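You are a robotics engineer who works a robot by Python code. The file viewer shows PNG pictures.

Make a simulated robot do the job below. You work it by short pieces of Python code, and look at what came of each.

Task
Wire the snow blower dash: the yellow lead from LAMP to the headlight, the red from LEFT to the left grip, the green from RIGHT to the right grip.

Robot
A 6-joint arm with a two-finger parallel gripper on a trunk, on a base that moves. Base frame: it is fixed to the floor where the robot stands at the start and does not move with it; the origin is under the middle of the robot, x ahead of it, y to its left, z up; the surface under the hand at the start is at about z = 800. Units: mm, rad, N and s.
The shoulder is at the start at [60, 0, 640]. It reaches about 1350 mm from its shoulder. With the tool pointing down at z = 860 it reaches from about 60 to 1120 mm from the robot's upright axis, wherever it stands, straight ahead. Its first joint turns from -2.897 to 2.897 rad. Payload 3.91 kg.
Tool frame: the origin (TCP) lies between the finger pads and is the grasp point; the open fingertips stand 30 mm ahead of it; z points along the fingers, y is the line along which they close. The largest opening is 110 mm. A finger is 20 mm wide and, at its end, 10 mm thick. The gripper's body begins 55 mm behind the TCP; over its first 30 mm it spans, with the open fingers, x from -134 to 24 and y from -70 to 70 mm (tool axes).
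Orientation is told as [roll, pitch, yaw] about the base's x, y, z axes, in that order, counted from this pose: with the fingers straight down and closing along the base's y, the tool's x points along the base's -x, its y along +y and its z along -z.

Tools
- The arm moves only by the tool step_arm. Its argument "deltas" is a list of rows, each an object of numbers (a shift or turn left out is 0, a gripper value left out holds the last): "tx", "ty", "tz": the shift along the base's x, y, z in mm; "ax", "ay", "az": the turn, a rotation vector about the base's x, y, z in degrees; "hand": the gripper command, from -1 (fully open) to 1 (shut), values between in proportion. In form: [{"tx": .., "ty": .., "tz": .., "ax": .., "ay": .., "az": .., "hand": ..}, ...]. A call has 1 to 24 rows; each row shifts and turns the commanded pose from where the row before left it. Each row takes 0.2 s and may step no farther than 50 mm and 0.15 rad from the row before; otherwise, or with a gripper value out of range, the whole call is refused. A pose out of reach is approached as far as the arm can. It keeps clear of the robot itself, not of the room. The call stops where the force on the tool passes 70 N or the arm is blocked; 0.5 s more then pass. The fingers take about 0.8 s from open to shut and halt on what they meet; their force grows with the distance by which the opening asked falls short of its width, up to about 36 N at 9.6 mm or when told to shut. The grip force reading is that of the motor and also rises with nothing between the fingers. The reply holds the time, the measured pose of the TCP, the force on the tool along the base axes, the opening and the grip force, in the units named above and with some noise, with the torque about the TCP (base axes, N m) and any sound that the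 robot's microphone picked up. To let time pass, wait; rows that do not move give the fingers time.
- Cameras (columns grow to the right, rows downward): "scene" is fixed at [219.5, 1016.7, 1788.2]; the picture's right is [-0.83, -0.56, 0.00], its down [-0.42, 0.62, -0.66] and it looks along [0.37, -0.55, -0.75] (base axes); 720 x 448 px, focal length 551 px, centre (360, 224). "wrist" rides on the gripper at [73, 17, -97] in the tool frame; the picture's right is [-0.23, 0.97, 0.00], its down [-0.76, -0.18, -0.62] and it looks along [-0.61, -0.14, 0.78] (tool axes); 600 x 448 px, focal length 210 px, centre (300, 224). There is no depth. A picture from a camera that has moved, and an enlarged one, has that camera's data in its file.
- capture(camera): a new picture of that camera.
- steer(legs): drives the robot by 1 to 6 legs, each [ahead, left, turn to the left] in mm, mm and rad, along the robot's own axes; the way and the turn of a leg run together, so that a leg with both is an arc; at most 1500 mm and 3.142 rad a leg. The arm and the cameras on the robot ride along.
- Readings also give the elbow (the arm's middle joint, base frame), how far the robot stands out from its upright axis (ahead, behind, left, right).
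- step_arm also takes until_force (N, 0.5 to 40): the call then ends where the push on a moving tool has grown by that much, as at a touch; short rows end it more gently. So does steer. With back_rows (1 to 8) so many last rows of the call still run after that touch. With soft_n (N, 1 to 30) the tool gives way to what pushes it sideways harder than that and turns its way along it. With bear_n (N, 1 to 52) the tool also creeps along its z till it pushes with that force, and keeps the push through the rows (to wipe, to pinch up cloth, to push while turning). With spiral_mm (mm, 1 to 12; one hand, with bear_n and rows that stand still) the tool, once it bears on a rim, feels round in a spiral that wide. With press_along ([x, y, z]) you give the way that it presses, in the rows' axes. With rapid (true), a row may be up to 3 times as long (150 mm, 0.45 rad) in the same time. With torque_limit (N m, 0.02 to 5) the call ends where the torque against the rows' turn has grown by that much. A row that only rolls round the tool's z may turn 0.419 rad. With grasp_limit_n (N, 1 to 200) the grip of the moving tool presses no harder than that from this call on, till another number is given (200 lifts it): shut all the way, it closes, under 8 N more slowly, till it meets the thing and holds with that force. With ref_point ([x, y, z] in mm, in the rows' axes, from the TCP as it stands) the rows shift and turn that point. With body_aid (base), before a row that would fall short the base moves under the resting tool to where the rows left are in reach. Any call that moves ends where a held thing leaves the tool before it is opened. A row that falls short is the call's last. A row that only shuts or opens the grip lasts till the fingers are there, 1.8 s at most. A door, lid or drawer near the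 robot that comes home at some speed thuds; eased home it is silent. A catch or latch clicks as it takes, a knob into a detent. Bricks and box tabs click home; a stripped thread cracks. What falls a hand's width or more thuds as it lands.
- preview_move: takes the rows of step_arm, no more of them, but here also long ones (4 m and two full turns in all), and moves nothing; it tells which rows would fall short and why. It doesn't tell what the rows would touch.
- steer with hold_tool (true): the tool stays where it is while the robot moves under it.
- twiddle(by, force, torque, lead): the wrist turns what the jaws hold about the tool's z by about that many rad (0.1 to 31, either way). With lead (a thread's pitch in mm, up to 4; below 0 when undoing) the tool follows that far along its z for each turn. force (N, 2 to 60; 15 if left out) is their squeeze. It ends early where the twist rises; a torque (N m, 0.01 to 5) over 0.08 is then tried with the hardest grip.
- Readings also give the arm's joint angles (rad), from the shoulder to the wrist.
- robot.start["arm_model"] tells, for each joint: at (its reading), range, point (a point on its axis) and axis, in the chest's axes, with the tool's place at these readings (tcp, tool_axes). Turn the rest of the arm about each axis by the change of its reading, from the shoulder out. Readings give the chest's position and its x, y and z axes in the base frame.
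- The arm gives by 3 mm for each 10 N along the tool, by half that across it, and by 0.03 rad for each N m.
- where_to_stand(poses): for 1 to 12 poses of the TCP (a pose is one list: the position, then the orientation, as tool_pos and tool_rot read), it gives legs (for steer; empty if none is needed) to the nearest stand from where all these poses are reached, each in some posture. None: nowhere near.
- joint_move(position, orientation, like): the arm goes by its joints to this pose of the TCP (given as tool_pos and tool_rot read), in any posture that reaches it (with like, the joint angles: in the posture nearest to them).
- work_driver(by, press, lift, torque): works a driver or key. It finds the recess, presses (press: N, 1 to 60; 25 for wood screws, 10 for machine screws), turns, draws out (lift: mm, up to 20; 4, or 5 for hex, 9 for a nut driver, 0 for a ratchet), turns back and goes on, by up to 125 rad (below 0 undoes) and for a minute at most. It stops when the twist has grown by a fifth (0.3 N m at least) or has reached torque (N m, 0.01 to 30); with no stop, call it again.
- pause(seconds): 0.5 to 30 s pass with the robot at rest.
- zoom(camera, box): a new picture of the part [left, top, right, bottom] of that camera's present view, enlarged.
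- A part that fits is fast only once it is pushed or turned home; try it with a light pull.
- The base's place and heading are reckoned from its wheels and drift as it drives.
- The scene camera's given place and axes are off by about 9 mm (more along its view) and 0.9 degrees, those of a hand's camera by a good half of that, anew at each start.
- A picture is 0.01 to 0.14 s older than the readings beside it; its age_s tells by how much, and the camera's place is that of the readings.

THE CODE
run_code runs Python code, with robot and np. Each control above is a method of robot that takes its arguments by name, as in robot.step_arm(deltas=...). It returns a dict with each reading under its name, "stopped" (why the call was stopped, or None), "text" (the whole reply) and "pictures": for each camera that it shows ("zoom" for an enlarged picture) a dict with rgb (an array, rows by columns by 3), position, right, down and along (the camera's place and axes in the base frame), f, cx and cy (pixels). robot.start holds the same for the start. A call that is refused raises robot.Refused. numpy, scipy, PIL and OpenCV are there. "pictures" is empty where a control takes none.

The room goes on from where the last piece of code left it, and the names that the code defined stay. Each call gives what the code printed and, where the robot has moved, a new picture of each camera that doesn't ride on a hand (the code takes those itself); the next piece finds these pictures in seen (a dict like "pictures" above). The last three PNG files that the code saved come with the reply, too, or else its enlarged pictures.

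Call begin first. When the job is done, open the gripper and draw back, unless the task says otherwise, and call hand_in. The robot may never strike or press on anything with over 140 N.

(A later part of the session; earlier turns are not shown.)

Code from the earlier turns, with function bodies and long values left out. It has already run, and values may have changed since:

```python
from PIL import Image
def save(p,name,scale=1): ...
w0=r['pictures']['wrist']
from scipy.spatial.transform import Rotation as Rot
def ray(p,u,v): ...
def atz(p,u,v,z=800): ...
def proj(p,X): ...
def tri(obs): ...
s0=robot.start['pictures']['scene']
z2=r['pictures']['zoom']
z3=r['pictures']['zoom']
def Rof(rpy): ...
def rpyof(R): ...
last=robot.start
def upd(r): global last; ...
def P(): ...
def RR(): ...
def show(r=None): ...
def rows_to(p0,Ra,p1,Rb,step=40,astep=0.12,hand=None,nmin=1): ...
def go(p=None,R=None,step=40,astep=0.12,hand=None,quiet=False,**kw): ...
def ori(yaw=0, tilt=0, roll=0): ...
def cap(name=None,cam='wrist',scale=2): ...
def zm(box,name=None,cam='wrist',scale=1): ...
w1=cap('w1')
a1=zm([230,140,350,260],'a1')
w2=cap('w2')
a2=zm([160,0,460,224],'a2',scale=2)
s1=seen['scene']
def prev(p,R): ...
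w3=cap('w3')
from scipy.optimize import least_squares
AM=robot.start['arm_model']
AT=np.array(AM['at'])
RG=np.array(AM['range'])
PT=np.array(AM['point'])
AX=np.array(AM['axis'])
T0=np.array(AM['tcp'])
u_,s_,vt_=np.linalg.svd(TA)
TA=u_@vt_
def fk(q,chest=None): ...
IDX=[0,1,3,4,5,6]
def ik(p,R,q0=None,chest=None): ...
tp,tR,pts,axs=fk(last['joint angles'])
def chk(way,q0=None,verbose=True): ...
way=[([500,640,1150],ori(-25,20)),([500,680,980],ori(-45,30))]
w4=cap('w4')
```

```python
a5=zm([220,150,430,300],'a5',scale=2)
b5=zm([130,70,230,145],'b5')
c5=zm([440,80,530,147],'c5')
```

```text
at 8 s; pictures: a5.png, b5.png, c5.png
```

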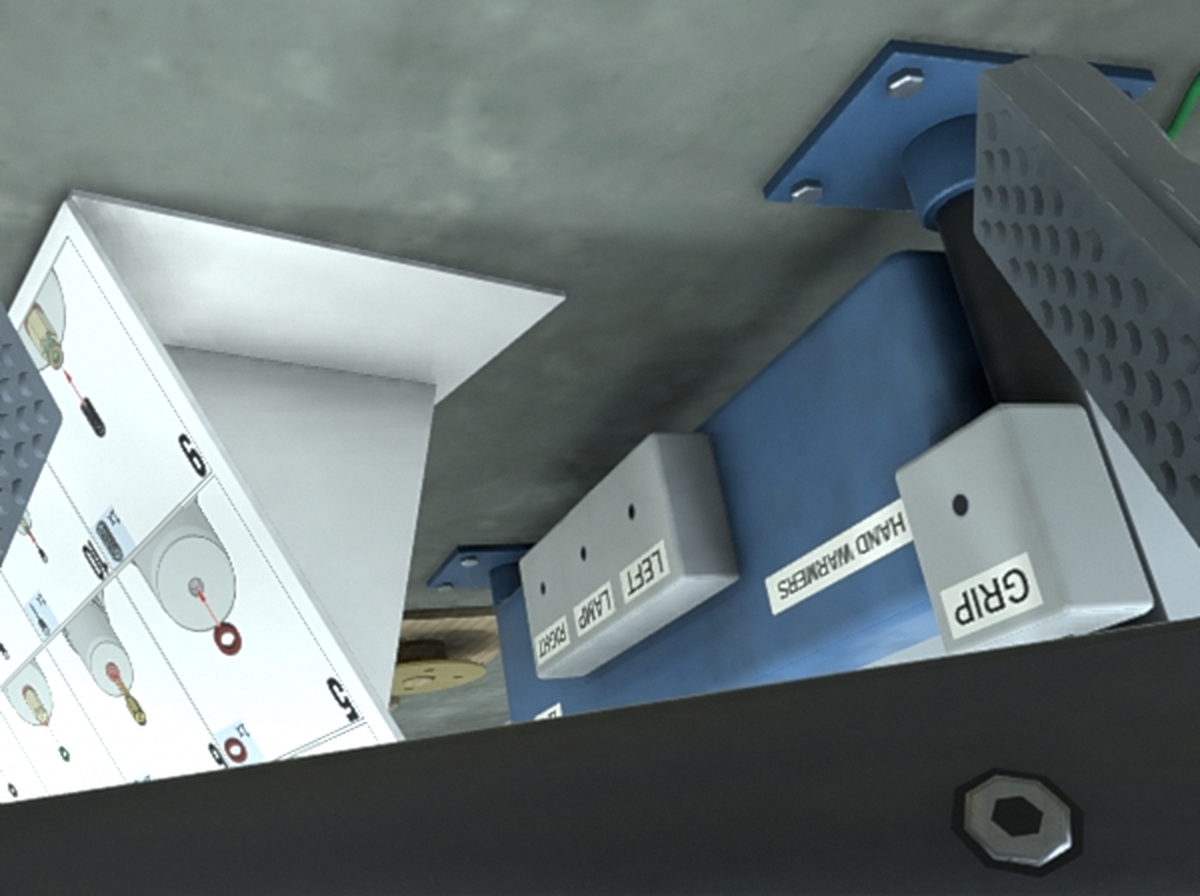

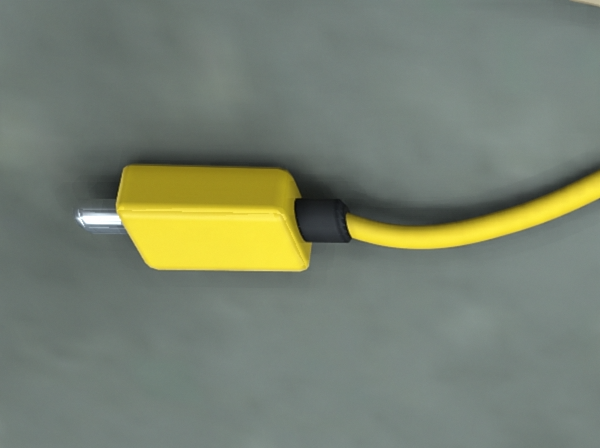

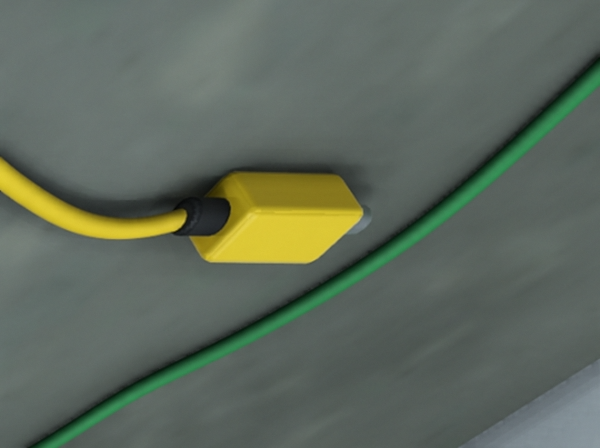

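```python
def boxpts(lo,hi,sp=12):
    g=[np.linspace(lo[i],hi[i],max(2,int(np.ceil((hi[i]-lo[i])/sp))+1)) for i in range(3)]
    X=np.stack(np.meshgrid(*g,indexing='ij'),-1).reshape(-1,3)
    m=((X==np.array(lo))|(X==np.array(hi))).any(1); return X[m]
def cylpts(r,z0,z1):
    a=np.linspace(0,2*np.pi,20,endpoint=False); return np.array([[r*np.cos(t),r*np.sin(t),z] for t in a for z in np.linspace(z0,z1,4)])
def handparts(w=110):
    return dict(fing=np.vstack([boxpts([-10,w/2,-55],[10,w/2+13,30],8),boxpts([-10,-w/2-13,-55],[10,-w/2,30],8)]),
      body=np.vstack([boxpts([-24,-70,-85],[24,70,-55]),boxpts([-32,-65,-115],[32,65,-85])]),
      flange=cylpts(48,-160,-112),
      cam=boxpts([55,-8,-130],[108,45,-82]),
      copper=np.vstack([boxpts([-134,-45,-150],[-85,45,-55]),boxpts([-115,-15,-165],[-40,15,-125])]))
def sdbox(X,c,R,h):
    q=np.abs((X-c)@R)-h; return np.linalg.norm(np.maximum(q,0),axis=1)+np.minimum(q.max(1),0)
def sdcap(X,a,b,r):
    a=np.array(a,float);b=np.array(b,float);t=np.clip((X-a)@(b-a)/((b-a)@(b-a)),0,1); return np.linalg.norm(X-a-t[:,None]*(b-a),axis=1)-r
def Rz(d): return Rot.from_euler('z',d,degrees=True).as_matrix()
def Ry(d): return Rot.from_euler('y',d,degrees=True).as_matrix()
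def Rx(d): return Rot.from_euler('x',d,degrees=True).as_matrix()
DO=np.array([800.,358,0]); DY=18.0
def D2B(u,v,z): return DO+Rz(DY)@np.array([u,v,z],float)
def B2D(X): return (np.array(X,float)-DO)@Rz(DY)
def dbox(lo,hi):
    lo=np.array(lo,float);hi=np.array(hi,float); return lambda X: sdbox(B2D(X),(lo+hi)/2,np.eye(3),(hi-lo)/2)
def dcap(a,b,r): return lambda X: sdcap(B2D(X),a,b,r)
ENV=dict(bench=dbox([-370,-900,740],[300,1500,800]),wall=dbox([255,-1500,0],[400,1500,2500]),sill=dbox([190,150,1080],[400,1500,1150]),
 dash=dbox([30,-225,820],[85,225,955]),jbox=dbox([0,-95,835],[35,95,905]),lamp=dbox([20,-60,950],[105,60,1025]),
 gl=dbox([5,210,895],[50,265,970]),gr=dbox([5,-265,895],[50,-210,970]),
 postl=dcap([60,238,800],[60,238,1030],16),postr=dcap([60,-238,800],[60,-238,1030],16),
 barl=dcap([60,238,1030],[-125,275,1055],20),barr=dcap([60,-238,1030],[-125,-275,1055],20),
 card=lambda X: np.minimum(sdbox(X,np.array([607,247,934.]),Rz(2)@Ry(30),np.array([3,213,153.])),sdbox(X,np.array([625,247,801.]),Rz(2),np.array([95,213,3.]))))
def clear(p,R,q=None,w=110,skip=(),top=3):
    out=[]
    parts={k:v@R.T+np.array(p) for k,v in handparts(w).items()}
    rad={}
    if q is not None:
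        _,_,pts,axs=fk(q)
        parts['wrist']=np.array([pts[5]+axs[5]*s for s in(-25,0,25)]); rad['wrist']=62
        parts['fore']=np.linspace(pts[4],pts[5],10); rad['fore']=55
        parts['upper']=np.vstack([np.linspace(pts[1],pts[3],10),np.linspace(pts[3],pts[4],4)]); rad['upper']=80
    for k,X in parts.items():
        for e,f in ENV.items():
            if (k,e) in skip or e in skip: continue
            out.append((round(float(f(X).min()-rad.get(k,0))),k,e))
    out.sort(); return out[:top]
def chk(way,q0=None,w=110,skip=(),verbose=True):
    q=np.array(last['joint angles']) if q0 is None else q0; p0,Ra=(P(),RR()) if q0 is None else fk(q)[:2]; W=9;E=0;C=999
    for p,R in way:
        worst=9;we=0;wc=[(999,)]
        rv=Rot.from_matrix(R@Ra.T).as_rotvec(); n=max(2,int(max(np.linalg.norm(np.array(p)-p0)/25,np.linalg.norm(rv)/0.1))+1)
        for k in range(1,n+1):
            pk=p0+(np.array(p)-p0)*k/n;Rk=Rot.from_rotvec(rv*k/n).as_matrix()@Ra
            q,e,m=ik(pk,Rk,q); c=clear(pk,Rk,q,w,skip)
            worst=min(worst,m);we=max(we,e)
            if c[0][0]<wc[0][0]: wc=c
        if verbose: print('  ',np.array(p).round(),'q',q,'margin',worst,'err',we,'clear',wc)
        W=min(W,worst);E=max(E,we);C=min(C,wc[0][0])
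        p0=np.array(p,float);Ra=R
    return q,W,E,C
calway=[([470,560,1100],ori(-45,20)),([500,420,1080],ori(-35,20)),([500,300,1080],ori(0,25)),([480,250,1000],ori(10,35)),([520,150,1080],ori(40,20)),([560,100,1130],ori(70,5)),([600,250,1180],ori(15,-5)),([560,260,1150],Rx(20)@ori(0,10)),([560,300,1150],Rx(-20)@ori(0,10)),([600,400,1160],ori(-60,5))]
print(chk(calway))
```

```text
[ 470  560 1100] q [-1.03  0.2   0.    1.31 -0.34  1.72  1.78] margin 0.29 err 0 clear [(47, 'fing', 'barl'), (101, 'copper', 'barl'), (102, 'body', 'barl')]
   [ 500  420 1080] q [-0.87  0.    0.    1.58 -0.35  1.53  1.49] margin 0.32 err 0 clear [(43, 'fing', 'barl'), (104, 'body', 'barl'), (121, 'copper', 'barl')]
   [ 500  300 1080] q [-0.7  -0.22  0.    1.81 -0.29  1.23  0.75] margin 0.52 err 0 clear [(100, 'fing', 'card'), (114, 'fing', 'barl'), (127, 'copper', 'card')]
   [ 480  250 1000] q [-0.64 -0.36  0.    2.1  -0.34  0.88  0.61] margin 0.47 err 0 clear [(100, 'fing', 'card'), (128, 'copper', 'card'), (170, 'fing', 'bench')]
   [ 520  150 1080] q [-0.25 -0.29  0.    1.85  0.16  1.27 -0.48] margin 0.5 err 0 clear [(86, 'fing', 'card'), (121, 'copper', 'card'), (138, 'body', 'card')]
   [ 560  100 1130] q [-0.16 -0.14  0.    1.61  0.08  1.63 -1.06] margin 0.38 err 0 clear [(67, 'fing', 'card'), (129, 'fing', 'barr'), (131, 'body', 'card')]
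   [ 600  250 1180] q [-0.42  0.07  0.    1.3   0.02  1.86  0.17] margin 0.15 err 0 clear [(67, 'fing', 'card'), (130, 'fing', 'barr'), (133, 'body', 'card')]
   [ 560  260 1150] q [-0.38 -0.14  0.    1.6   0.26  1.39  0.41] margin 0.22 err 0 clear [(99, 'fing', 'card'), (156, 'copper', 'card'), (165, 'body', 'card')]
   [ 560  300 1150] q [-0.67  0.01  0.    1.45 -0.39  1.75  0.58] margin 0.26 err 0 clear [(105, 'fing', 'card'), (137, 'copper', 'card'), (152, 'body', 'card')]
   [ 600  400 1160] q [-0.66  0.17  0.    1.22 -0.09  1.77  1.69] margin 0.2 err 0 clear [(63, 'fing', 'card'), (143, 'body', 'card'), (152, 'copper', 'card')]
(array([-0.66,  0.17,  0.  ,  1.22, -0.09,  1.77,  1.69]), 0.15, 0, 43)
at 8 s; pictures: none, as the robot has not moved
```

```python
cal=[]
def cardcorn(): return np.array([[677,461,1064],[689,43,1064],[537,37,803],[526,455,803.]])
for i,(p,R) in enumerate(calway):
    r=go(p,R)
    if r['stopped']: break
    upd(robot.pause(seconds=0.6))
    f=cap()
    uv=np.array([proj(f,X) for X in cardcorn()])
    lo=np.maximum(uv.min(0),[0,0]);hi=np.minimum(uv.max(0),[600,330])
    zs=[]
    # two enlarged halves
    c=(lo+hi)/2; wd=max((hi[0]-lo[0])/2,120); 
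    for cx in (c[0]-wd/2,c[0]+wd/2):
        ht=wd*448/600
        l=np.clip(cx-wd/2,0,600-wd);t=np.clip(c[1]-ht/2,0,448-ht)
        zs.append(zm([l,t,l+wd,t+ht]))
    cal.append(dict(p=P(),R=RR(),full=f,z=zs))
ims=[c['full']['rgb'] for c in cal]
while len(ims)%3: ims.append(np.zeros_like(ims[0]))
Image.fromarray(np.vstack([np.hstack(ims[i:i+3]) for i in range(0,len(ims),3)])).save('cal.png')
```

```text
t 9.6 pos [473.1, 562.0, 1100.3] rot [-0.005, -0.343, -0.778] F [0.1, 0.5, 0.1] T [-0.04, -0.02, 0.01] w 110.1 g 0.0 stop None
t 11.5 pos [496.3, 418.4, 1080.6] rot [0.005, -0.351, -0.61] F [-0.2, -0.6, -1.0] T [-0.02, -0.03, 0.0] w 110.1 g 0.0 stop None
t 13.7 pos [500.0, 300.3, 1080.6] rot [-0.002, -0.434, 0.008] F [0.0, 0.4, 0.5] T [0.01, 0.0, 0.0] w 110.1 g 0.1 stop None
t 16.2 pos [482.4, 250.1, 997.7] rot [0.002, -0.614, 0.174] F [-0.5, -0.2, -0.1] T [-0.04, 0.03, 0.02] w 110.1 g 0.1 stop None
t 18.4 pos [520.4, 148.5, 1081.7] rot [0.005, -0.345, 0.696] F [-0.8, 0.3, -0.8] T [0.0, 0.01, 0.0] w 110.1 g 0.1 stop None
t 20.6 pos [557.8, 99.0, 1129.3] rot [0.001, -0.093, 1.227] F [-0.6, 0.3, 0.5] T [0.03, 0.01, 0.0] w 110.1 g 0.1 stop None
t 23.5 pos [602.4, 251.1, 1180.8] rot [0.0, 0.087, 0.262] F [-0.3, -0.5, -0.1] T [0.0, -0.03, 0.0] w 110.1 g 0.0 stop None
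t 25.6 pos [561.4, 262.6, 1150.7] rot [0.352, -0.166, -0.059] F [-0.2, -0.4, 0.2] T [-0.02, 0.02, 0.0] w 110.1 g 0.0 stop None
t 28.6 pos [558.4, 298.4, 1146.6] rot [-0.352, -0.161, 0.06] F [-0.5, 0.0, 0.7] T [0.03, 0.03, 0.01] w 110.1 g 0.1 stop None
t 31.8 pos [598.8, 397.3, 1159.6] rot [-0.003, -0.091, -1.051] F [-0.7, -0.2, -0.1] T [0.03, -0.01, 0.0] w 110.1 g 0.1 stop None
at 32 s; pictures: scene, cal.png
```

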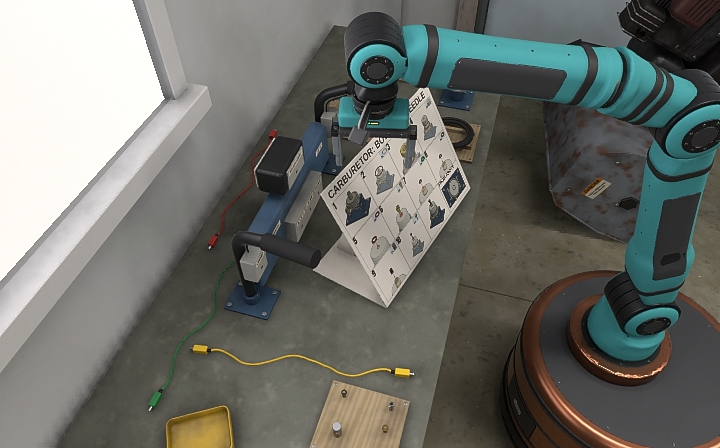

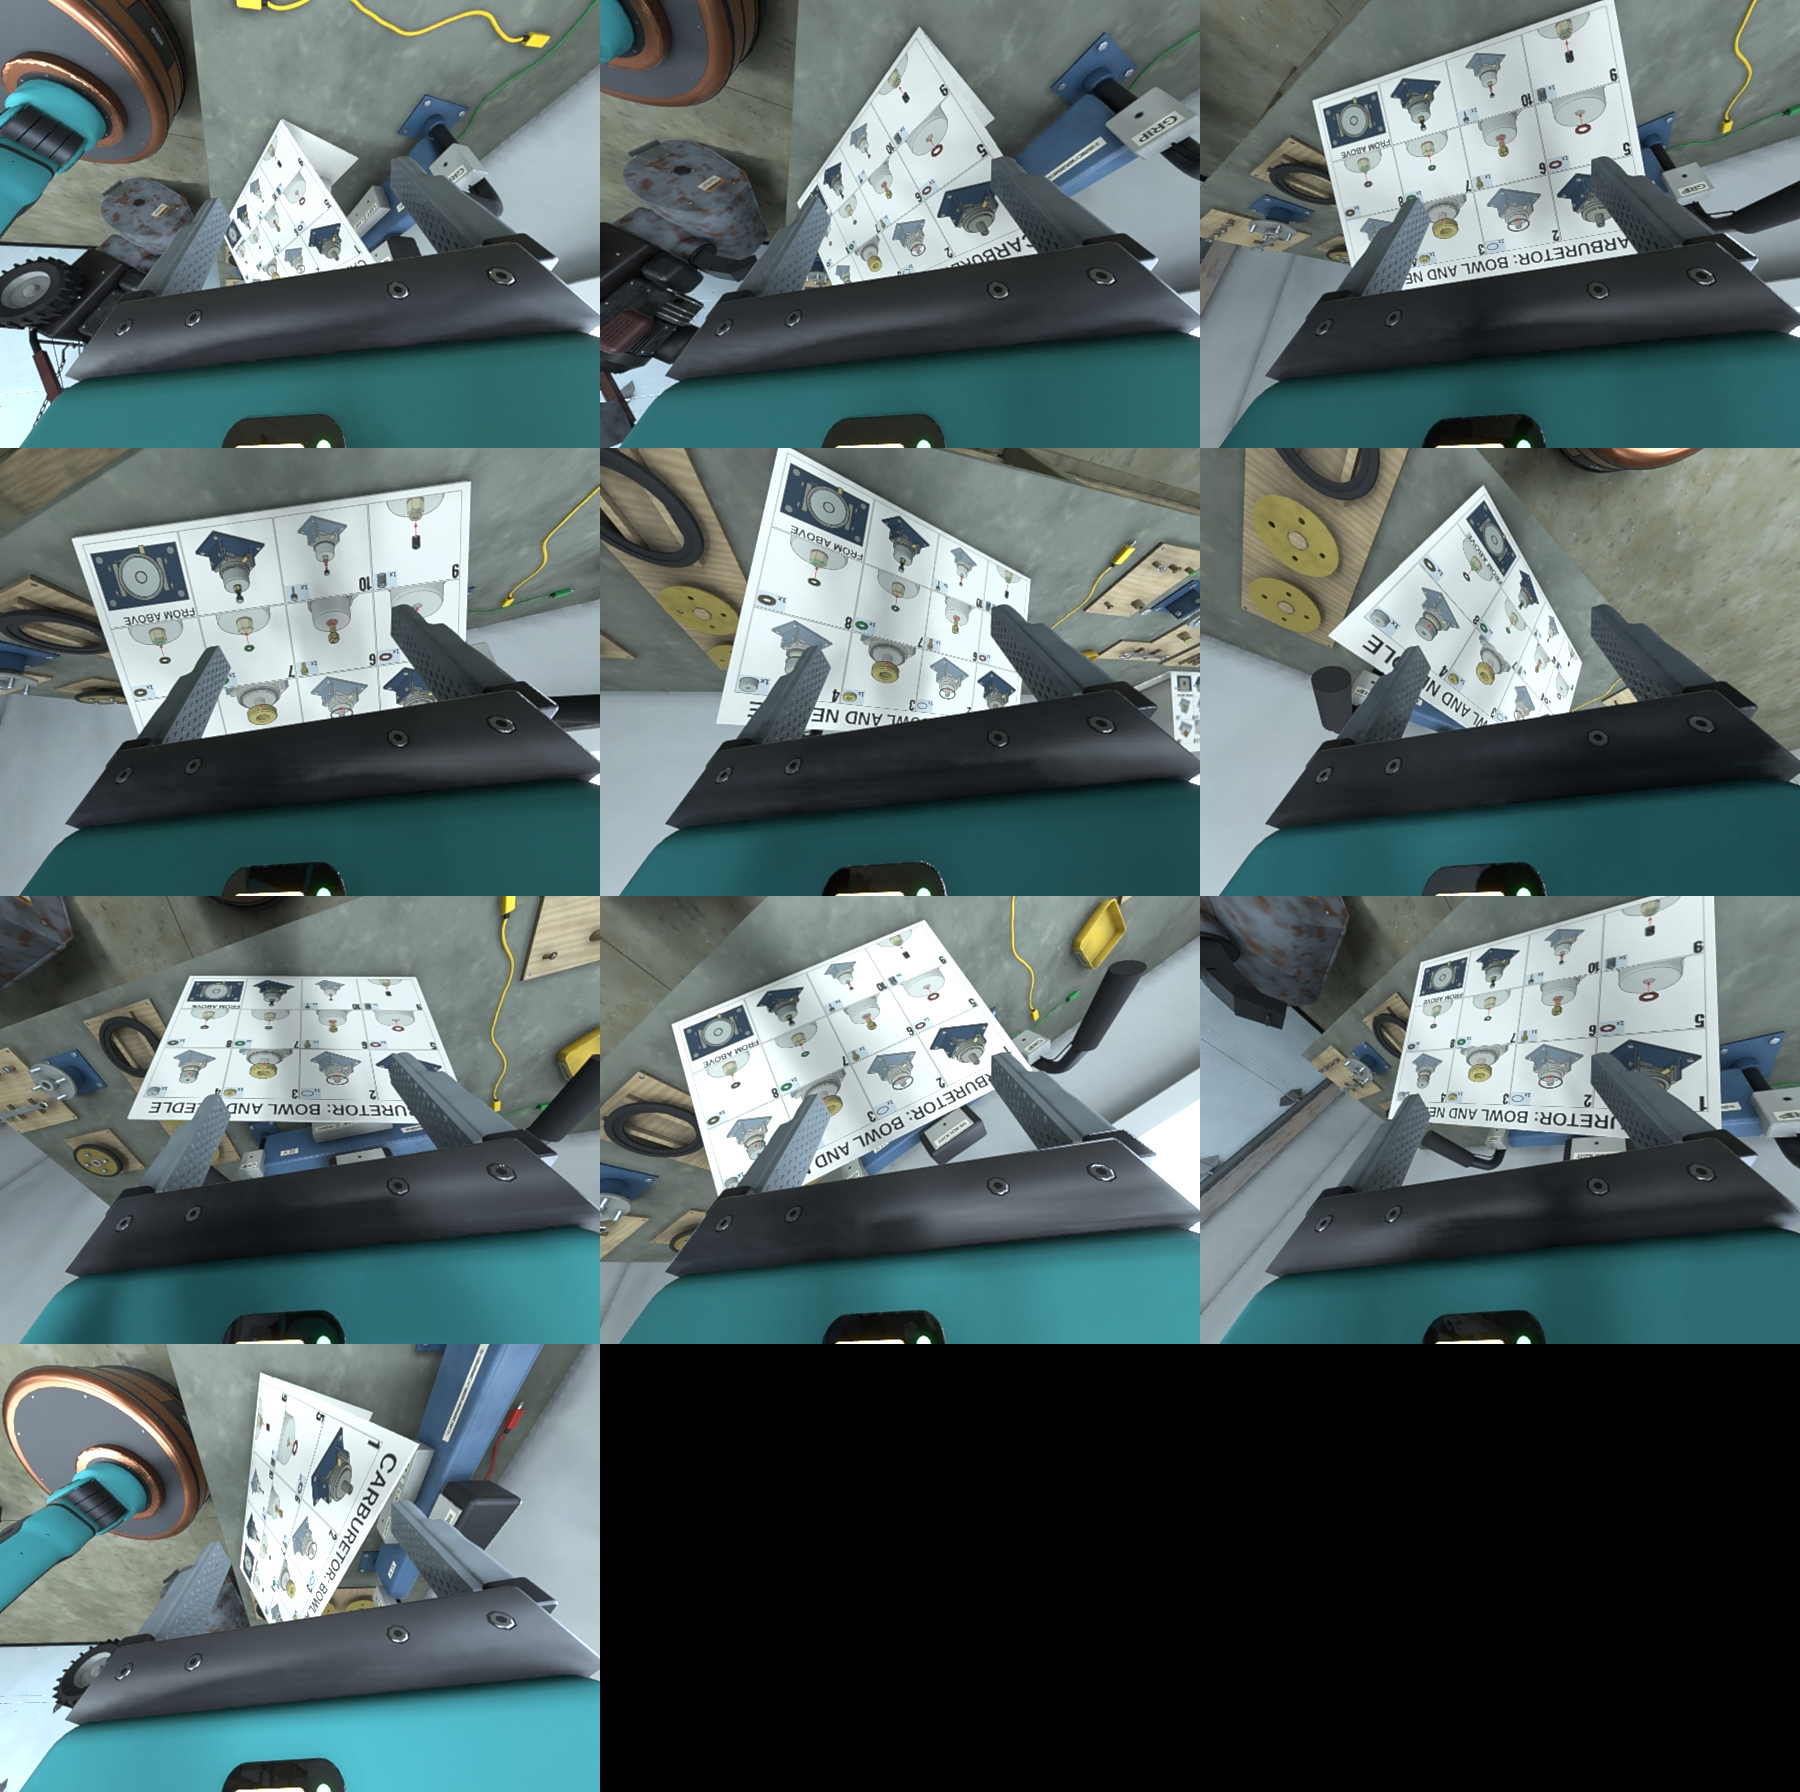

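```python
import cv2
sc_a=zm([310,75,480,200],cam='scene'); sc_b=zm([310,180,480,310],cam='scene')
C=cardcorn(); CO=C[0]; ex=(C[1]-C[0]); ex/=np.linalg.norm(ex); ey=C[3]-C[0]; ey-=ex*(ex@ey); ey/=np.linalg.norm(ey)
S=2.5; MG=15; W_,H_=int(450*S),int(335*S)
def Kmat(p): return np.array([[p['f'],0,p['cx']],[0,p['f'],p['cy']],[0,0,1]])
def Rcam(p): return np.array([p['right'],p['down'],p['along']])
def Hplane(p):
    o=CO-MG*ex-MG*ey
    return Kmat(p)@Rcam(p)@np.c_[ex/S,ey/S,o-p['position']]
sift=cv2.SIFT_create(nfeatures=1500)
items=[]
for i,c in enumerate(cal):
    for z in c['z']: items.append((i,z))
items+= [(-1,sc_a),(-1,sc_b)]
feats=[]
for i,z in items:
    H=Hplane(z); g=cv2.cvtColor(np.asarray(z['rgb']),cv2.COLOR_RGB2GRAY)
    Hs=np.array([[1,0,-.5],[0,1,-.5],[0,0,1]])@H
    im=cv2.warpPerspective(g,Hs,(W_,H_),flags=cv2.INTER_CUBIC|cv2.WARP_INVERSE_MAP)
    mk=cv2.warpPerspective(np.full_like(g,255),Hs,(W_,H_),flags=cv2.INTER_NEAREST|cv2.WARP_INVERSE_MAP)
    mk=cv2.erode(mk,np.ones((21,21),np.uint8))
    feats.append(dict(i=i,z=z,H=H,im=im,mk=mk))
# template tracking of corner points
tracks=[]
for ref in [6,7,4,5,12,13,14,15]:
    fr=feats[ref]
    pts=cv2.goodFeaturesToTrack(fr['im'],40,0.05,30,mask=cv2.erode(fr['mk'],np.ones((31,31),np.uint8)))
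    for x,y in pts.reshape(-1,2).astype(int):
        h=22;s=35
        if x<h+s+MG*S*0 or y<h+s or x>=W_-h-s or y>=H_-h-s: continue
        T=cv2.GaussianBlur(fr['im'],(0,0),1.2)[y-h:y+h+1,x-h:x+h+1]; ob=[]
        for j,f in enumerate(feats):
            if 'bl' not in f: f['bl']=cv2.GaussianBlur(f['im'],(0,0),1.2)
            m=cv2.matchTemplate(f['bl'][y-h-s:y+h+s+1,x-h-s:x+h+s+1],T,cv2.TM_CCOEFF_NORMED)
            _,mx,_,(a,b)=cv2.minMaxLoc(m)
            if mx<0.9 or a in(0,2*s) or b in (0,2*s): continue
            da=0.5*(m[b,a-1]-m[b,a+1])/(m[b,a-1]-2*m[b,a]+m[b,a+1]-1e-9); db=0.5*(m[b-1,a]-m[b+1,a])/(m[b-1,a]-2*m[b,a]+m[b+1,a]-1e-9)
            X,Y=x+a-s+da,y+b-s+db
            if f['mk'][int(Y),int(X)]==0: continue
            uv=f['H']@[X,Y,1]; ob.append((j,uv[0]/uv[2],uv[1]/uv[2]))
        if len(ob)>=5: tracks.append((CO+ex*(x/S-MG)+ey*(y/S-MG),ob))
print(len(tracks),np.bincount([o[0] for t in tracks for o in t[1]]))
for c in cal[:4]:
    f=c['full']; print((f['position']-c['p'])@c['R'], (Rcam(f)@c['R']).round(3).tolist(), c['z'][0]['position']-f['position'])
```

```text
198 [131  25  72  14 105  60  85  83  42  58   1  78  99  76 104  55 124  44
 104   0  71 120]
[ 72.1   16.09 -97.42] [[-0.228, 0.974, -0.0], [-0.76, -0.178, -0.625], [-0.609, -0.142, 0.781]] [0. 0. 0.]
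[ 71.37  17.59 -95.07] [[-0.227, 0.974, 0.0], [-0.763, -0.178, -0.622], [-0.606, -0.141, 0.783]] [0. 0. 0.]
[ 73.23  15.95 -95.6 ] [[-0.227, 0.974, -0.002], [-0.761, -0.179, -0.623], [-0.607, -0.14, 0.782]] [0. 0. 0.]
[ 73.17  17.53 -97.42] [[-0.228, 0.974, 0.0], [-0.761, -0.178, -0.624], [-0.607, -0.143, 0.782]] [0. 0. 0.]
at 32 s; pictures: 081_zoom.png, 082_zoom.png
```

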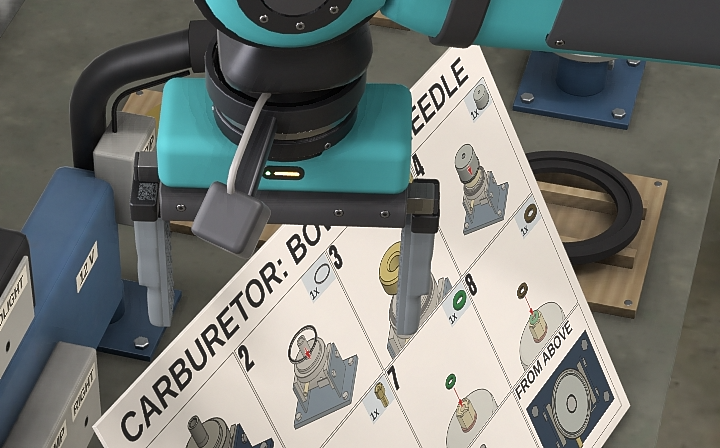

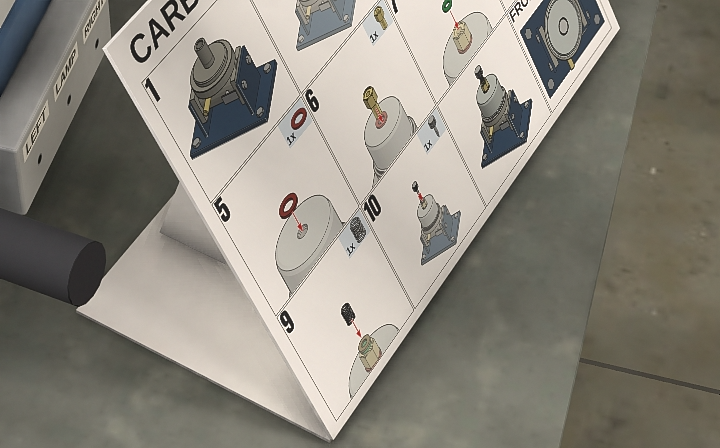

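```python
from scipy.sparse import lil_matrix
def corr(p,d):
    # d: 3 shift (camera axes), 3 rotvec (camera axes)
    Rc=Rcam(p).T; u,s,vt=np.linalg.svd(Rc); Rc=u@vt
    Rn=Rc@Rot.from_rotvec(d[3:6]).as_matrix()
    q=dict(p); q['position']=np.array(p['position'])+Rc@d[:3]; q['right'],q['down'],q['along']=Rn.T
    return q
obs=np.array([(k,j,u,v) for k,t in enumerate(tracks) for j,u,v in t[1]])
def res(x,ob):
    X=x[12:].reshape(-1,3); out=np.zeros((len(ob),2))
    for j,f in enumerate(feats):
        m=ob[:,1]==j
        if not m.any(): continue
        p=corr(f['z'],x[:6] if f['i']>=0 else x[6:12])
        Y=(X[ob[m,0].astype(int)]-p['position'])@Rcam(p).T
        out[m]=(Y[:,:2]/Y[:,2:]*p['f']+[p['cx'],p['cy']]-ob[m,2:])*(500/p['f'] if f['i']>=0 else 1000/p['f'])
    return np.r_[out.ravel(),x[:3]/10,x[3:6]/.02,x[6:9]/10,x[9:12]/.02]
x=np.r_[np.zeros(12),np.array([t[0] for t in tracks]).ravel()]
ob=obs
for it in range(2):
    Sp=lil_matrix((2*len(ob)+12,len(x)),dtype=int); Sp[:,:12]=1
    for n,o in enumerate(ob): k=int(o[0]); Sp[2*n:2*n+2,12+3*k:15+3*k]=1
    sol=least_squares(res,x,args=(ob,),jac_sparsity=Sp,loss='soft_l1',f_scale=0.5,x_scale=np.r_[[1,1,1,.003,.003,.003]*2,np.ones(len(x)-12)],max_nfev=40)
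    x=sol.x; e=np.linalg.norm(res(x,ob)[:-12].reshape(-1,2),axis=1)
    print(np.median(e),np.percentile(e,90),x[:3],np.degrees(x[3:6]),x[6:9],np.degrees(x[9:12]))
    print([round(float(np.median(e[ob[:,1]==j])),2) if (ob[:,1]==j).any() else None for j in range(len(feats))])
    ob=ob[e<max(1.5,3*np.median(e))]
X=x[12:].reshape(-1,3); c=X.mean(0); n=np.linalg.svd(X-c)[2][2]; print(c,n,np.median(np.abs((X-c)@n)))
DW=x[:6].copy(); DS=x[6:12].copy()
```

```text
0.9524613736297461 2.154637107476258 [-6.19 -0.85 12.33] [0.37 0.55 0.42] [14.92  2.48  9.27] [ 0.29 -0.42  0.71]
[0.23, 0.22, 1.05, 0.98, 1.26, 1.06, 0.44, 0.78, 2.82, 2.59, 0.38, 1.17, 0.86, 1.96, 1.11, 0.61, 1.88, 2.02, 0.74, None, 0.12, 0.14]
0.9166203990295422 1.9869677679032112 [-6.34 -0.76 12.14] [0.38 0.56 0.45] [14.74  2.27  9.18] [ 0.28 -0.41  0.73]
[0.24, 0.23, 1.06, 1.0, 1.27, 1.02, 0.43, 0.88, 2.73, 2.67, 0.2, 1.0, 0.95, 1.97, 1.12, 0.64, 1.78, 1.86, 0.66, None, 0.14, 0.14]
[596.44 227.43 914.62] [ 0.87  0.03 -0.5 ] 0.15863193178490997
at 32 s; pictures: none, as the robot has not moved
```

```python
NV=len(cal)
def ba(ob,free_k=True,sig_p=0.6,sig_r=0.001,verbose=True):
    NC=12+4+6*NV
    def resid(x):
        X=x[NC:].reshape(-1,3); out=np.zeros((len(ob),2))
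        for j,f in enumerate(feats):
            m=ob[:,1]==j
            if not m.any(): continue
            i=f['i']
            p=corr(f['z'],x[:6]+x[16+6*i:22+6*i] if i>=0 else x[6:12])
            Y=(X[ob[m,0].astype(int)]-p['position'])@Rcam(p).T
            xy=Y[:,:2]/Y[:,2:]
            if i>=0: xy=xy*(1+x[12]+x[13]*(xy**2).sum(1,keepdims=True))+x[14:16]*0
            out[m]=(xy*p['f']+[p['cx'],p['cy']]-ob[m,2:])*(500/p['f'] if i>=0 else 1000/p['f'])/0.3
        return np.r_[out.ravel(),x[:3]/5,x[3:6]/.01,x[6:9]/10,x[9:12]/.02,x[12:16]/(0.05 if free_k else 1e-6),(x[16:NC].reshape(-1,6)/([sig_p]*3+[sig_r]*3)).ravel()]
    x=np.r_[np.zeros(NC),np.array([t[0] for t in tracks]).ravel()]
    K=ob[:,0].astype(int); no=len(ob)
    for it in range(8):
        r0=resid(x); J=np.zeros((len(r0),len(x)))
        for c in range(NC):
            d=np.zeros(len(x)); d[c]=1e-5; J[:,c]=(resid(x+d)-r0)/1e-5
        for a in range(3):
            d=np.zeros(len(x)); d[NC+a::3]=1e-3; g=(resid(x+d)-r0)/1e-3
            J[np.arange(2*no),NC+3*np.repeat(K,2)+a]=g[:2*no]
        e=np.linalg.norm(r0[:2*no].reshape(-1,2),axis=1); w=np.r_[np.repeat(1/np.sqrt(1+(e/(2 if it>2 else 20))**2),2),np.ones(NC)]
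        A=J*w[:,None]; Hh=A.T@A+1e-6*np.eye(len(x)); x=x-np.linalg.solve(Hh,A.T@(r0*w))
    sd=np.sqrt(np.diag(np.linalg.inv(Hh)))
    print('med px',np.median(e)*.3,'wrist',x[:3],np.degrees(x[3:6]),'sd',sd[:3],np.degrees(sd[3:6]),'scene',x[6:9],np.degrees(x[9:12]),'k',x[12:14]*100,sd[12:14]*100)
    if verbose: print(x[16:NC].reshape(-1,6)*[1,1,1,1000,1000,1000])
    return x,NC
xa,NC=ba(ob,True); xb,NC=ba(ob,False)
```

```text
med px 0.04620828277524114 wrist [-3.71  0.19  8.45] [0.48 0.15 0.26] sd [0.48 0.66 1.15] [0.04 0.06 0.05] scene [6.07 3.6  1.4 ] [0.31 0.01 0.61] k [0.11 0.05] [0.12 0.08]
[[ 0.47 -0.2   0.3   0.58  0.27 -0.31]
 [-0.31  0.37 -0.55 -0.68  0.03 -0.56]
 [-0.26  0.74 -0.17 -0.69 -0.21  0.44]
 [-0.71 -0.26  0.09  0.92 -0.35  0.14]
 [ 0.05 -1.07  0.05  1.55 -0.81  0.4 ]
 [ 0.36  0.53 -0.18 -0.42  0.2  -0.49]
 [-0.13 -0.78  0.1  -0.64 -0.03 -1.11]
 [ 0.37  0.14  0.4  -0.09  1.52  0.15]
 [ 0.21  0.82  0.42 -0.03  0.32  0.97]
 [-0.1  -0.28 -0.35 -0.4  -0.92  0.42]]
med px 0.04608969619196554 wrist [-3.69  0.17  8.59] [0.48 0.15 0.27] sd [0.48 0.66 1.13] [0.04 0.06 0.05] scene [5.79 3.59 0.55] [0.3  0.02 0.61] k [0. 0.] [0. 0.]
[[ 0.48 -0.21  0.32  0.76  0.36 -0.36]
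 [-0.33  0.36 -0.59 -0.64  0.15 -0.64]
 [-0.26  0.76 -0.16 -0.66 -0.14  0.4 ]
 [-0.69 -0.21  0.08  1.24 -0.45  0.13]
 [ 0.05 -1.09  0.02  1.51 -0.98  0.52]
 [ 0.35  0.51 -0.16 -0.37  0.13 -0.38]
 [-0.13 -0.78  0.13 -0.83 -0.07 -1.07]
 [ 0.36  0.13  0.41 -0.26  1.63  0.16]
 [ 0.2   0.83  0.41 -0.2   0.29  0.94]
 [-0.08 -0.3  -0.34 -0.46 -0.89  0.35]]
at 32 s; pictures: none, as the robot has not moved
```

```python
DW=xb[:6].copy(); DS=xb[6:12].copy()
def cw(p): return p if p.get('ok') else dict(corr(p,DW),ok=True)
def cs(p): return p if p.get('ok') else dict(corr(p,DS),ok=True)
def fix(p): return cs(p) if abs(p['position'][2]-1788.2)<0.2 and abs(p['position'][1]-1016.7)<0.2 else cw(p)
def T(*obs): 
    X,e=tri([(fix(p),u,v) for p,u,v in obs]); return X,e
SK={}
SK['HEAD']=T((z2,350,229),(a1,282,242),(a2,489/2,731/2),(w4,570/2,507/2))
SK['LAMP']=T((z2,393,350),(a1,278,115),(a2,486/2,600/2),(a5,583/2,553/2),(sc_b,69,100))
SK['LEFT']=T((z2,366,404),(z3,443,98),(a1,364,89),(a2,583/2,569/2),(a5,632/2,512/2))
SK['RIGHT']=T((z2,419,299),(a1,196,139),(a2,392/2,630/2),(a5,543/2,589/2))
SK['GL']=T((z3,293,251),(a2,966/2,521/2),(a5,960/2,505/2))
SK['GR']=T((z2,474,85),(a2,91/2,788/2))
for k,v in SK.items(): print(k,v,B2D(v[0]))
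cTL=T((z2,426,299),(a1,526,29),(a2,776/2,421/2),(w1,700/2,297/2),(sc_b,104,46))
cTR=T((s1,426,82),(w1,31/2,318/2),(w0,216/2,544/2),(cal[6]['full'],128,1119-896),(cal[5]['full'],1328-1200,637-448))
cBL=T((sc_b,332,440),(w1,664/2,22/2),(a5,70/2,197/2),(cal[3]['full'],471,483-448))
cBR=T((s1,471,187),(w1,193/2,45/2),(cal[3]['full'],72,538-448),(cal[5]['full'],1483-1200,486-448))
cBK=T((sc_b,76,310),(a5,565/2,296/2),(w3,570/2,316/2))
cG=T((a5,435/2,385/2),(cal[0]['full'],329,182))
print(cTL,cTR,cBL,cBR,cBK,cG,sep='\n')
print('gripL end',T((z3,494,221),(w1,952/2,134/2),(w4,612/2,407/2),(w3,577/2,249/2)))
print('gripR end',T((s1,392,86),(w1,168/2,398/2),(cal[5]['full'],1330-1200,677-448)))
print('red1',T((z3,111,154),(a1,495,276),(cal[9]['full'],513,1418-1344)),'red2',T((z2,273,110),(a1,62,398)))
for p,pts in [(w4,[(840,330),(1200,85)]),(w1,[(190,567),(1200,335)]),(s0,[(120,712),(670,50)]),(w4,[(280,0),(243,552)]),(s0,[(850,896),(1020,70)])]:
    print([B2D(atz(fix(p),u/2,v/2,800)) for u,v in pts])
```

```text
HEAD (array([813.18, 364.93, 978.67]), [0.52, 0.28, 0.16, 0.44]) [ 14.68   2.52 978.67]
LAMP (array([792.26, 358.37, 867.12]), [0.86, 0.95, 0.3, 0.66, 0.11]) [ -7.24   2.75 867.12]
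LEFT (array([776.18, 411.04, 867.48]), [0.43, 0.36, 0.94, 0.24, 0.96]) [ -6.26  57.8  867.48]
RIGHT (array([807.9, 305.9, 867.4]), [1.6, 0.93, 0.48, 1.16]) [ -8.58 -51.99 867.4 ]
GL (array([737.89, 580.18, 930.16]), [0.17, 0.56, 0.7]) [  9.59 230.5  930.16]
GR (array([870.92, 142.59, 928.12]), [0.17, 0.17]) [   0.88 -226.78  928.12]
(array([ 676.66,  456.38, 1063.14]), [0.34, 0.65, 0.26, 0.54, 0.26])
(array([ 687.36,   37.56, 1064.11]), [0.74, 1.12, 1.4, 0.57, 0.31])
(array([525.77, 453.57, 803.86]), [0.02, 2.34, 1.75, 1.36])
(array([536.64,  32.97, 805.51]), [1.99, 0.6, 2.36, 0.92])
(array([716.89, 458.5 , 800.69]), [0.73, 0.48, 0.86])
(array([715.49, 361.96, 793.06]), [3.08, 3.08])
gripL end (array([ 598.21,  578.59, 1050.29]), [0.68, 0.42, 0.83, 0.3])
gripR end (array([ 756.7 ,   66.42, 1046.16]), [2.17, 2.27, 0.41])
red1 (array([957.85, 521.22, 805.81]), [0.56, 0.82, 1.34]) red2 (array([1097.13,  137.56,  800.69]), [0.26, 0.26])
[array([260.2 , 314.37, 800.  ]), array([267.24, 633.47, 800.  ])]
[array([ 229.86, -916.52,  800.  ]), array([271.72, 776.43, 800.  ])]
[array([367.99, 453.97, 800.  ]), array([ 226.27, -929.1 ,  800.  ])]
[array([-363.14,  268.86,  800.  ]), array([-381.49, -905.63,  800.  ])]
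[array([-364.28,  438.75,  800.  ]), array([ -377.92, -1018.08,   800.  ])]
at 32 s; pictures: none, as the robot has not moved
```

```python
DO=np.array([792.2,358.4,0]); DY=16.9
for k,v in SK.items(): print(k,B2D(v[0]))
def atu(p,u,v,U):
    o,d=ray(fix(p),u,v); n=Rz(DY)[:,0]; return B2D(o+d*(U-(o-DO)@n)/(d@n))
def atZ(p,u,v,z): return B2D(atz(fix(p),u,v,z))
print('jbox face',[atu(a1,*uv,0) for uv in [(411,65),(424,118),(160,138),(144,185)]])
print('jbox back top-left',B2D(T((a1,427,146),(a5,738/2,578/2),(z3,376,77))[0]))
print('lamp plate',[atu(a1,*uv,22) for uv in [(363,209),(366,264),(206,251),(196,305)]])
print('lamp top back-left',B2D(T((a1,426,360),(z2,222,275-60))[0]), 'label HW',B2D(T((a5,772/2,612/2),(a1,456,154))[0]))
print('GL face',[atu(a5,u/2,v/2,12.5) for u,v in [(897,470),(1000,405),(1062,608),(945,650)]])
print('foot L',[atZ(z3,*uv,806) for uv in [(150,404),(313,444),(363,336),(207,300)]])
print('foot R',[atZ(z2,*uv,806) for uv in [(503,172),(476,238)]])
print('barL bend',B2D(T((z3,293,149),(w2,895/2,252/2),(w4,700/2,447/2))[0]),'end',B2D([598.21,578.59,1050.29]),'barR end',B2D([756.7,66.42,1046.16]))
print('dash top',B2D(T((z2,432,85),(a2,165/2,790/2))[0]))
print('card',[B2D(c[0]) for c in (cTL,cTR,cBL,cBR,cBK)])
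print('board',[atZ(s0,*uv,810) for uv in [(333,380),(410,401)]],'tray',[atZ(s0,*uv,825) for uv in [(166,420),(229,405)]])
print('plugs',[atZ(s0,*uv,808) for uv in [(403,372),(200,349),(155,399),(213,241),(273,134)]])
print('sill',T((s0,207,87),(w4,1200/2,455/2)))
sA=zm([200,110,340,250],'sA',cam='scene',scale=1.5)
```

```text
HEAD [ 21.97   0.15 978.67]
LAMP [  0.05  -0.04 867.12]
LEFT [ -0.02  55.02 867.48]
RIGHT [ -0.24 -54.79 867.4 ]
GL [ 12.51 227.99 930.16]
GR [  12.58 -229.38  928.12]
jbox face [array([ -0.  ,  84.75, 850.19]), array([  0.  ,  85.85, 928.28]), array([  0.  , -84.82, 846.02]), array([ -0.  , -82.74, 910.5 ])]
jbox back top-left [ 27.04  83.   907.03]
lamp plate [array([ 22.  ,  44.39, 966.85]), array([  22.  ,   44.43, 1017.56]), array([ 22.  , -44.49, 966.56]), array([  22.  ,  -42.95, 1015.42])]
lamp top back-left [  82.29   58.44 1026.15] label HW [ 28.43  98.2  925.  ]
GL face [array([ 12.5 , 207.86, 911.3 ]), array([ 12.5 , 254.17, 911.37]), array([ 12.5 , 252.75, 967.4 ]), array([ 12.5, 206.5, 966.5])]
foot L [array([101.07, 267.8 , 806.  ]), array([  2.57, 266.14, 806.  ]), array([  3.37, 190.79, 806.  ]), array([100.93, 192.76, 806.  ])]
foot R [array([   6.14, -271.59,  806.  ]), array([   2.56, -188.27,  806.  ])]
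barL bend [ -13.15  245.62 1036.17] end [-121.6   267.07 1050.29] barR end [-118.85 -269.05 1046.16]
dash top [  12.1  -158.01  979.05]
card [array([ -82.06,  127.33, 1063.14]), array([-193.58, -276.51, 1064.11]), array([-227.26,  168.52,  803.86]), array([-339.13, -237.09,  805.51]), array([-42.96, 117.67, 800.69])]
board [array([-171.4 ,  357.86,  810.  ]), array([-320.8 ,  357.01,  810.  ])] tray [array([ 86.5 , 520.94, 825.  ]), array([ -9.03, 463.89, 825.  ])]
plugs [array([-294.63,  303.38,  808.  ]), array([102.95, 369.16, 808.  ]), array([134.44, 486.45, 808.  ]), array([205.95, 108.04, 808.  ]), array([ 223.03, -293.18,  808.  ])]
sill (array([ 628.57,  701.44, 1286.78]), [137.73, 137.73])
at 32 s; pictures: sA.png
```

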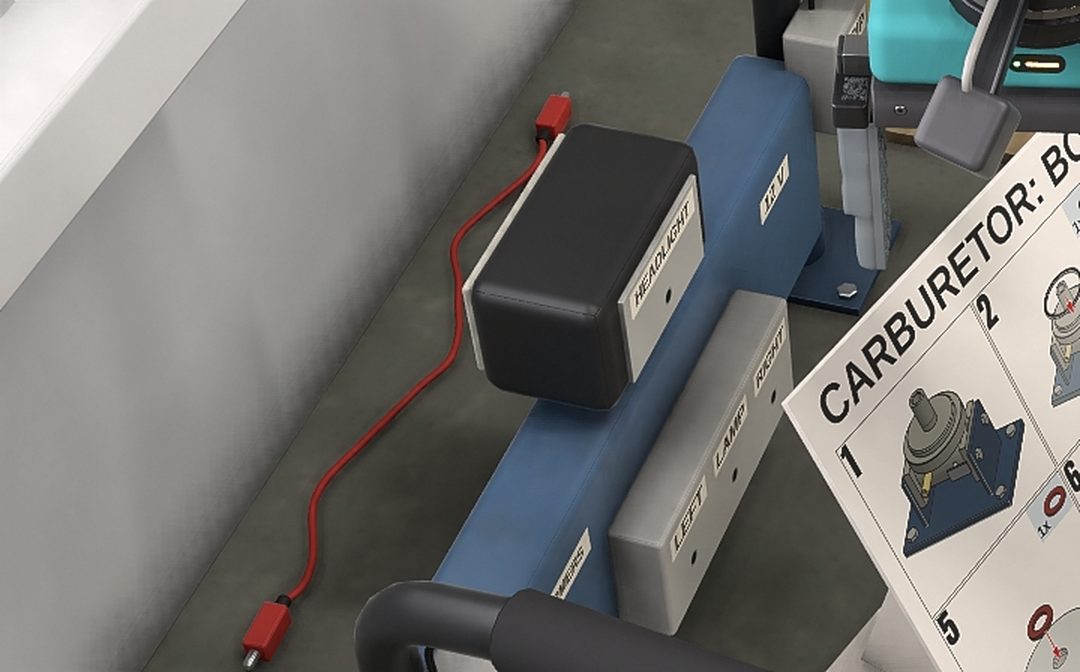

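```python
for U in (180,200,220,262): print(U,atu(s0,207,87,U),atu(s0,212,104,U),atu(s0,0,333,U))
CARD=dict(R=Rz(1.47),o=np.array([531.2,243.3,800.]))
def cardsd(X):
    Y=(X-CARD['o'])@CARD['R']
    return np.minimum.reduce([sdbox(Y,np.array([77,0,132.]),Ry(30),np.array([2.5,210,152.])),sdbox(Y,np.array([95,0,1.]),np.eye(3),np.array([96,210,2.])),
        sdbox(Y,np.array([150,0,90.]),np.eye(3),np.array([35,112,90.]))])
ENV=dict(bench=dbox([-372,-915,740],[300,1500,800]),wall=dbox([262,-1500,0],[400,1500,2500]),sill=dbox([195,120,1130],[400,1500,1230]),
 dash=dbox([27,-215,825],[77,215,957]),jbox=dbox([0,-85,847],[27,85,909]),lamp=dbox([22,-60,955],[86,60,1027]),
 gl=dbox([12.5,206,910],[42,254,968]),gr=dbox([12.5,-254,910],[42,-206,968]),
 footl=dbox([2,190,800],[102,268,810]),footr=dbox([2,-268,800],[102,-190,810]),
 postl=dcap([52,229,800],[52,229,1015],14),postr=dcap([52,-229,800],[52,-229,1015],14),
 barl=dcap([40,233,1028],[-110,265,1049],19),barr=dcap([40,-233,1028],[-110,-265,1049],19),
 board=dbox([-322,357,800],[-170,560,850]),tray=dbox([-50,460,800],[100,620,830]),
 card=cardsd)
def hand(h,n=1,**kw):
    r=upd(robot.step_arm(deltas=[dict(hand=h)]*n,**kw)); show(r); return r
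Rt=ori(-45,15)
way=[([480,470,1130],ori(-45,15)),([490,500,950],Rt),([540,490,860],Rt)]
print(chk(way,w=0))
```

```text
180 [ 180.     19.4  1174.63] [ 180.     17.   1133.61] [ 180.    582.3  1178.19]
200 [ 200.     -9.25 1152.13] [ 200.    -11.73 1109.59] [ 200.    574.39 1155.82]
220 [ 220.    -37.89 1129.62] [ 220.    -40.46 1085.57] [ 220.    566.49 1133.45]
262 [ 262.    -98.05 1082.36] [ 262.   -100.81 1035.14] [ 262.    549.89 1086.47]
   [ 480  470 1130] q [-0.93  0.08  0.    1.39 -0.26  1.7   1.68] margin 0.25 err 0 clear [(101, 'fing', 'card'), (150, 'body', 'card'), (156, 'copper', 'card')]
   [490 500 950] q [-0.94  0.13  0.    1.66 -0.26  1.4   1.78] margin 0.34 err 0 clear [(50, 'copper', 'card'), (58, 'body', 'barl'), (83, 'copper', 'barl')]
   [540 490 860] q [-0.87  0.2   0.    1.74 -0.28  1.24  1.76] margin 0.64 err 0 clear [(-2, 'copper', 'card'), (39, 'fing', 'card'), (49, 'body', 'barl')]
(array([-0.87,  0.2 ,  0.  ,  1.74, -0.28,  1.24,  1.76]), 0.25, 0, -2)
at 32 s; pictures: none, as the robot has not moved
```

```python
ENV['sill']=dbox([195,-60,1085],[400,1500,1185])
Rt=ori(25,0)
way=[([440,470,1130],ori(0,10)),([430,500,900],Rt),([500,490,850],Rt),([540,480,845],Rt)]
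q,W,E,Cc=chk(way,w=0)
if Cc>8 and W>0.05:
    r=go(*way[0],hand=1)
    for wv in way[1:]:
        r=go(*wv,step=25)
    t0=cap('t0'); zs=zm([300,200,460,340],'zs',cam='scene')
```

```text
[ 440  470 1130] q [-0.94 -0.01  0.    1.48 -0.14  1.56  0.93] margin 0.26 err 0 clear [(98, 'fing', 'card'), (151, 'body', 'card'), (155, 'copper', 'card')]
   [430 500 900] q [-0.93  0.07  0.    1.81 -0.    1.26  0.5 ] margin 0.48 err 0 clear [(44, 'copper', 'barl'), (70, 'fing', 'bench'), (71, 'copper', 'card')]
   [500 490 850] q [-0.84  0.15  0.    1.81 -0.    1.18  0.4 ] margin 0.75 err 0 clear [(20, 'fing', 'bench'), (27, 'copper', 'barl'), (29, 'body', 'card')]
   [540 480 845] q [-0.79  0.18  0.    1.77 -0.    1.18  0.35] margin 0.77 err 0 clear [(-2, 'body', 'card'), (10, 'fing', 'card'), (15, 'fing', 'bench')]
at 32 s; pictures: none, as the robot has not moved
```

```python
Rt=Rx(-12)@ori(15,22)
way=[([440,470,1130],ori(0,10)),([420,490,900],Rt),([490,490,850],Rt),([528,478,842],Rt)]
q,W,E,Cc=chk(way,w=0)
print(clear([528,462,842],Rt,q,w=0,top=6))
if Cc>5 and W>0.05:
    r=go(*way[0],hand=1)
    for wv in way[1:]:
        r=go(*wv,step=25)
    t0=cap('t0'); zs=zm([300,200,460,340],'zs',cam='scene')
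```

```text
[ 440  470 1130] q [-0.94 -0.01  0.    1.48 -0.14  1.56  0.93] margin 0.26 err 0 clear [(98, 'fing', 'card'), (151, 'body', 'card'), (155, 'copper', 'card')]
   [420 490 900] q [-1.06  0.01  0.    1.9  -0.41  1.16  0.91] margin 0.49 err 0 clear [(66, 'fing', 'bench'), (93, 'copper', 'barl'), (97, 'body', 'board')]
   [490 490 850] q [-0.96  0.1   0.    1.9  -0.42  1.05  0.86] margin 0.66 err 0 clear [(16, 'fing', 'bench'), (34, 'fing', 'card'), (39, 'copper', 'card')]
   [528 478 842] q [-0.9   0.12  0.    1.89 -0.42  1.02  0.8 ] margin 0.67 err 0 clear [(6, 'fing', 'card'), (8, 'fing', 'bench'), (13, 'copper', 'card')]
[(-2, 'fing', 'card'), (-1, 'copper', 'card'), (8, 'fing', 'bench'), (29, 'copper', 'barl'), (38, 'body', 'card'), (71, 'body', 'bench')]
t 34.6 pos [440.1, 473.1, 1130.4] rot [-0.002, -0.178, 0.001] F [-0.2, 0.5, 0.0] T [-0.01, -0.01, 0.01] w 0.1 g 21.7 stop None
t 37.4 pos [421.7, 487.6, 901.0] rot [-0.206, -0.319, 0.333] F [-0.3, 0.2, 0.1] T [-0.01, 0.02, -0.04] w 0.1 g 21.4 stop None
t 38.7 pos [491.2, 491.3, 848.9] rot [-0.215, -0.318, 0.337] F [1.0, 0.0, 0.3] T [0.0, -0.01, 0.01] w 0.1 g 21.6 stop None
t 39.5 pos [525.7, 476.9, 844.4] rot [-0.212, -0.324, 0.336] F [0.0, -0.4, 0.5] T [-0.01, 0.01, -0.02] w 0.1 g 21.5 stop None
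at 39 s; pictures: scene, t0.png, zs.png
```

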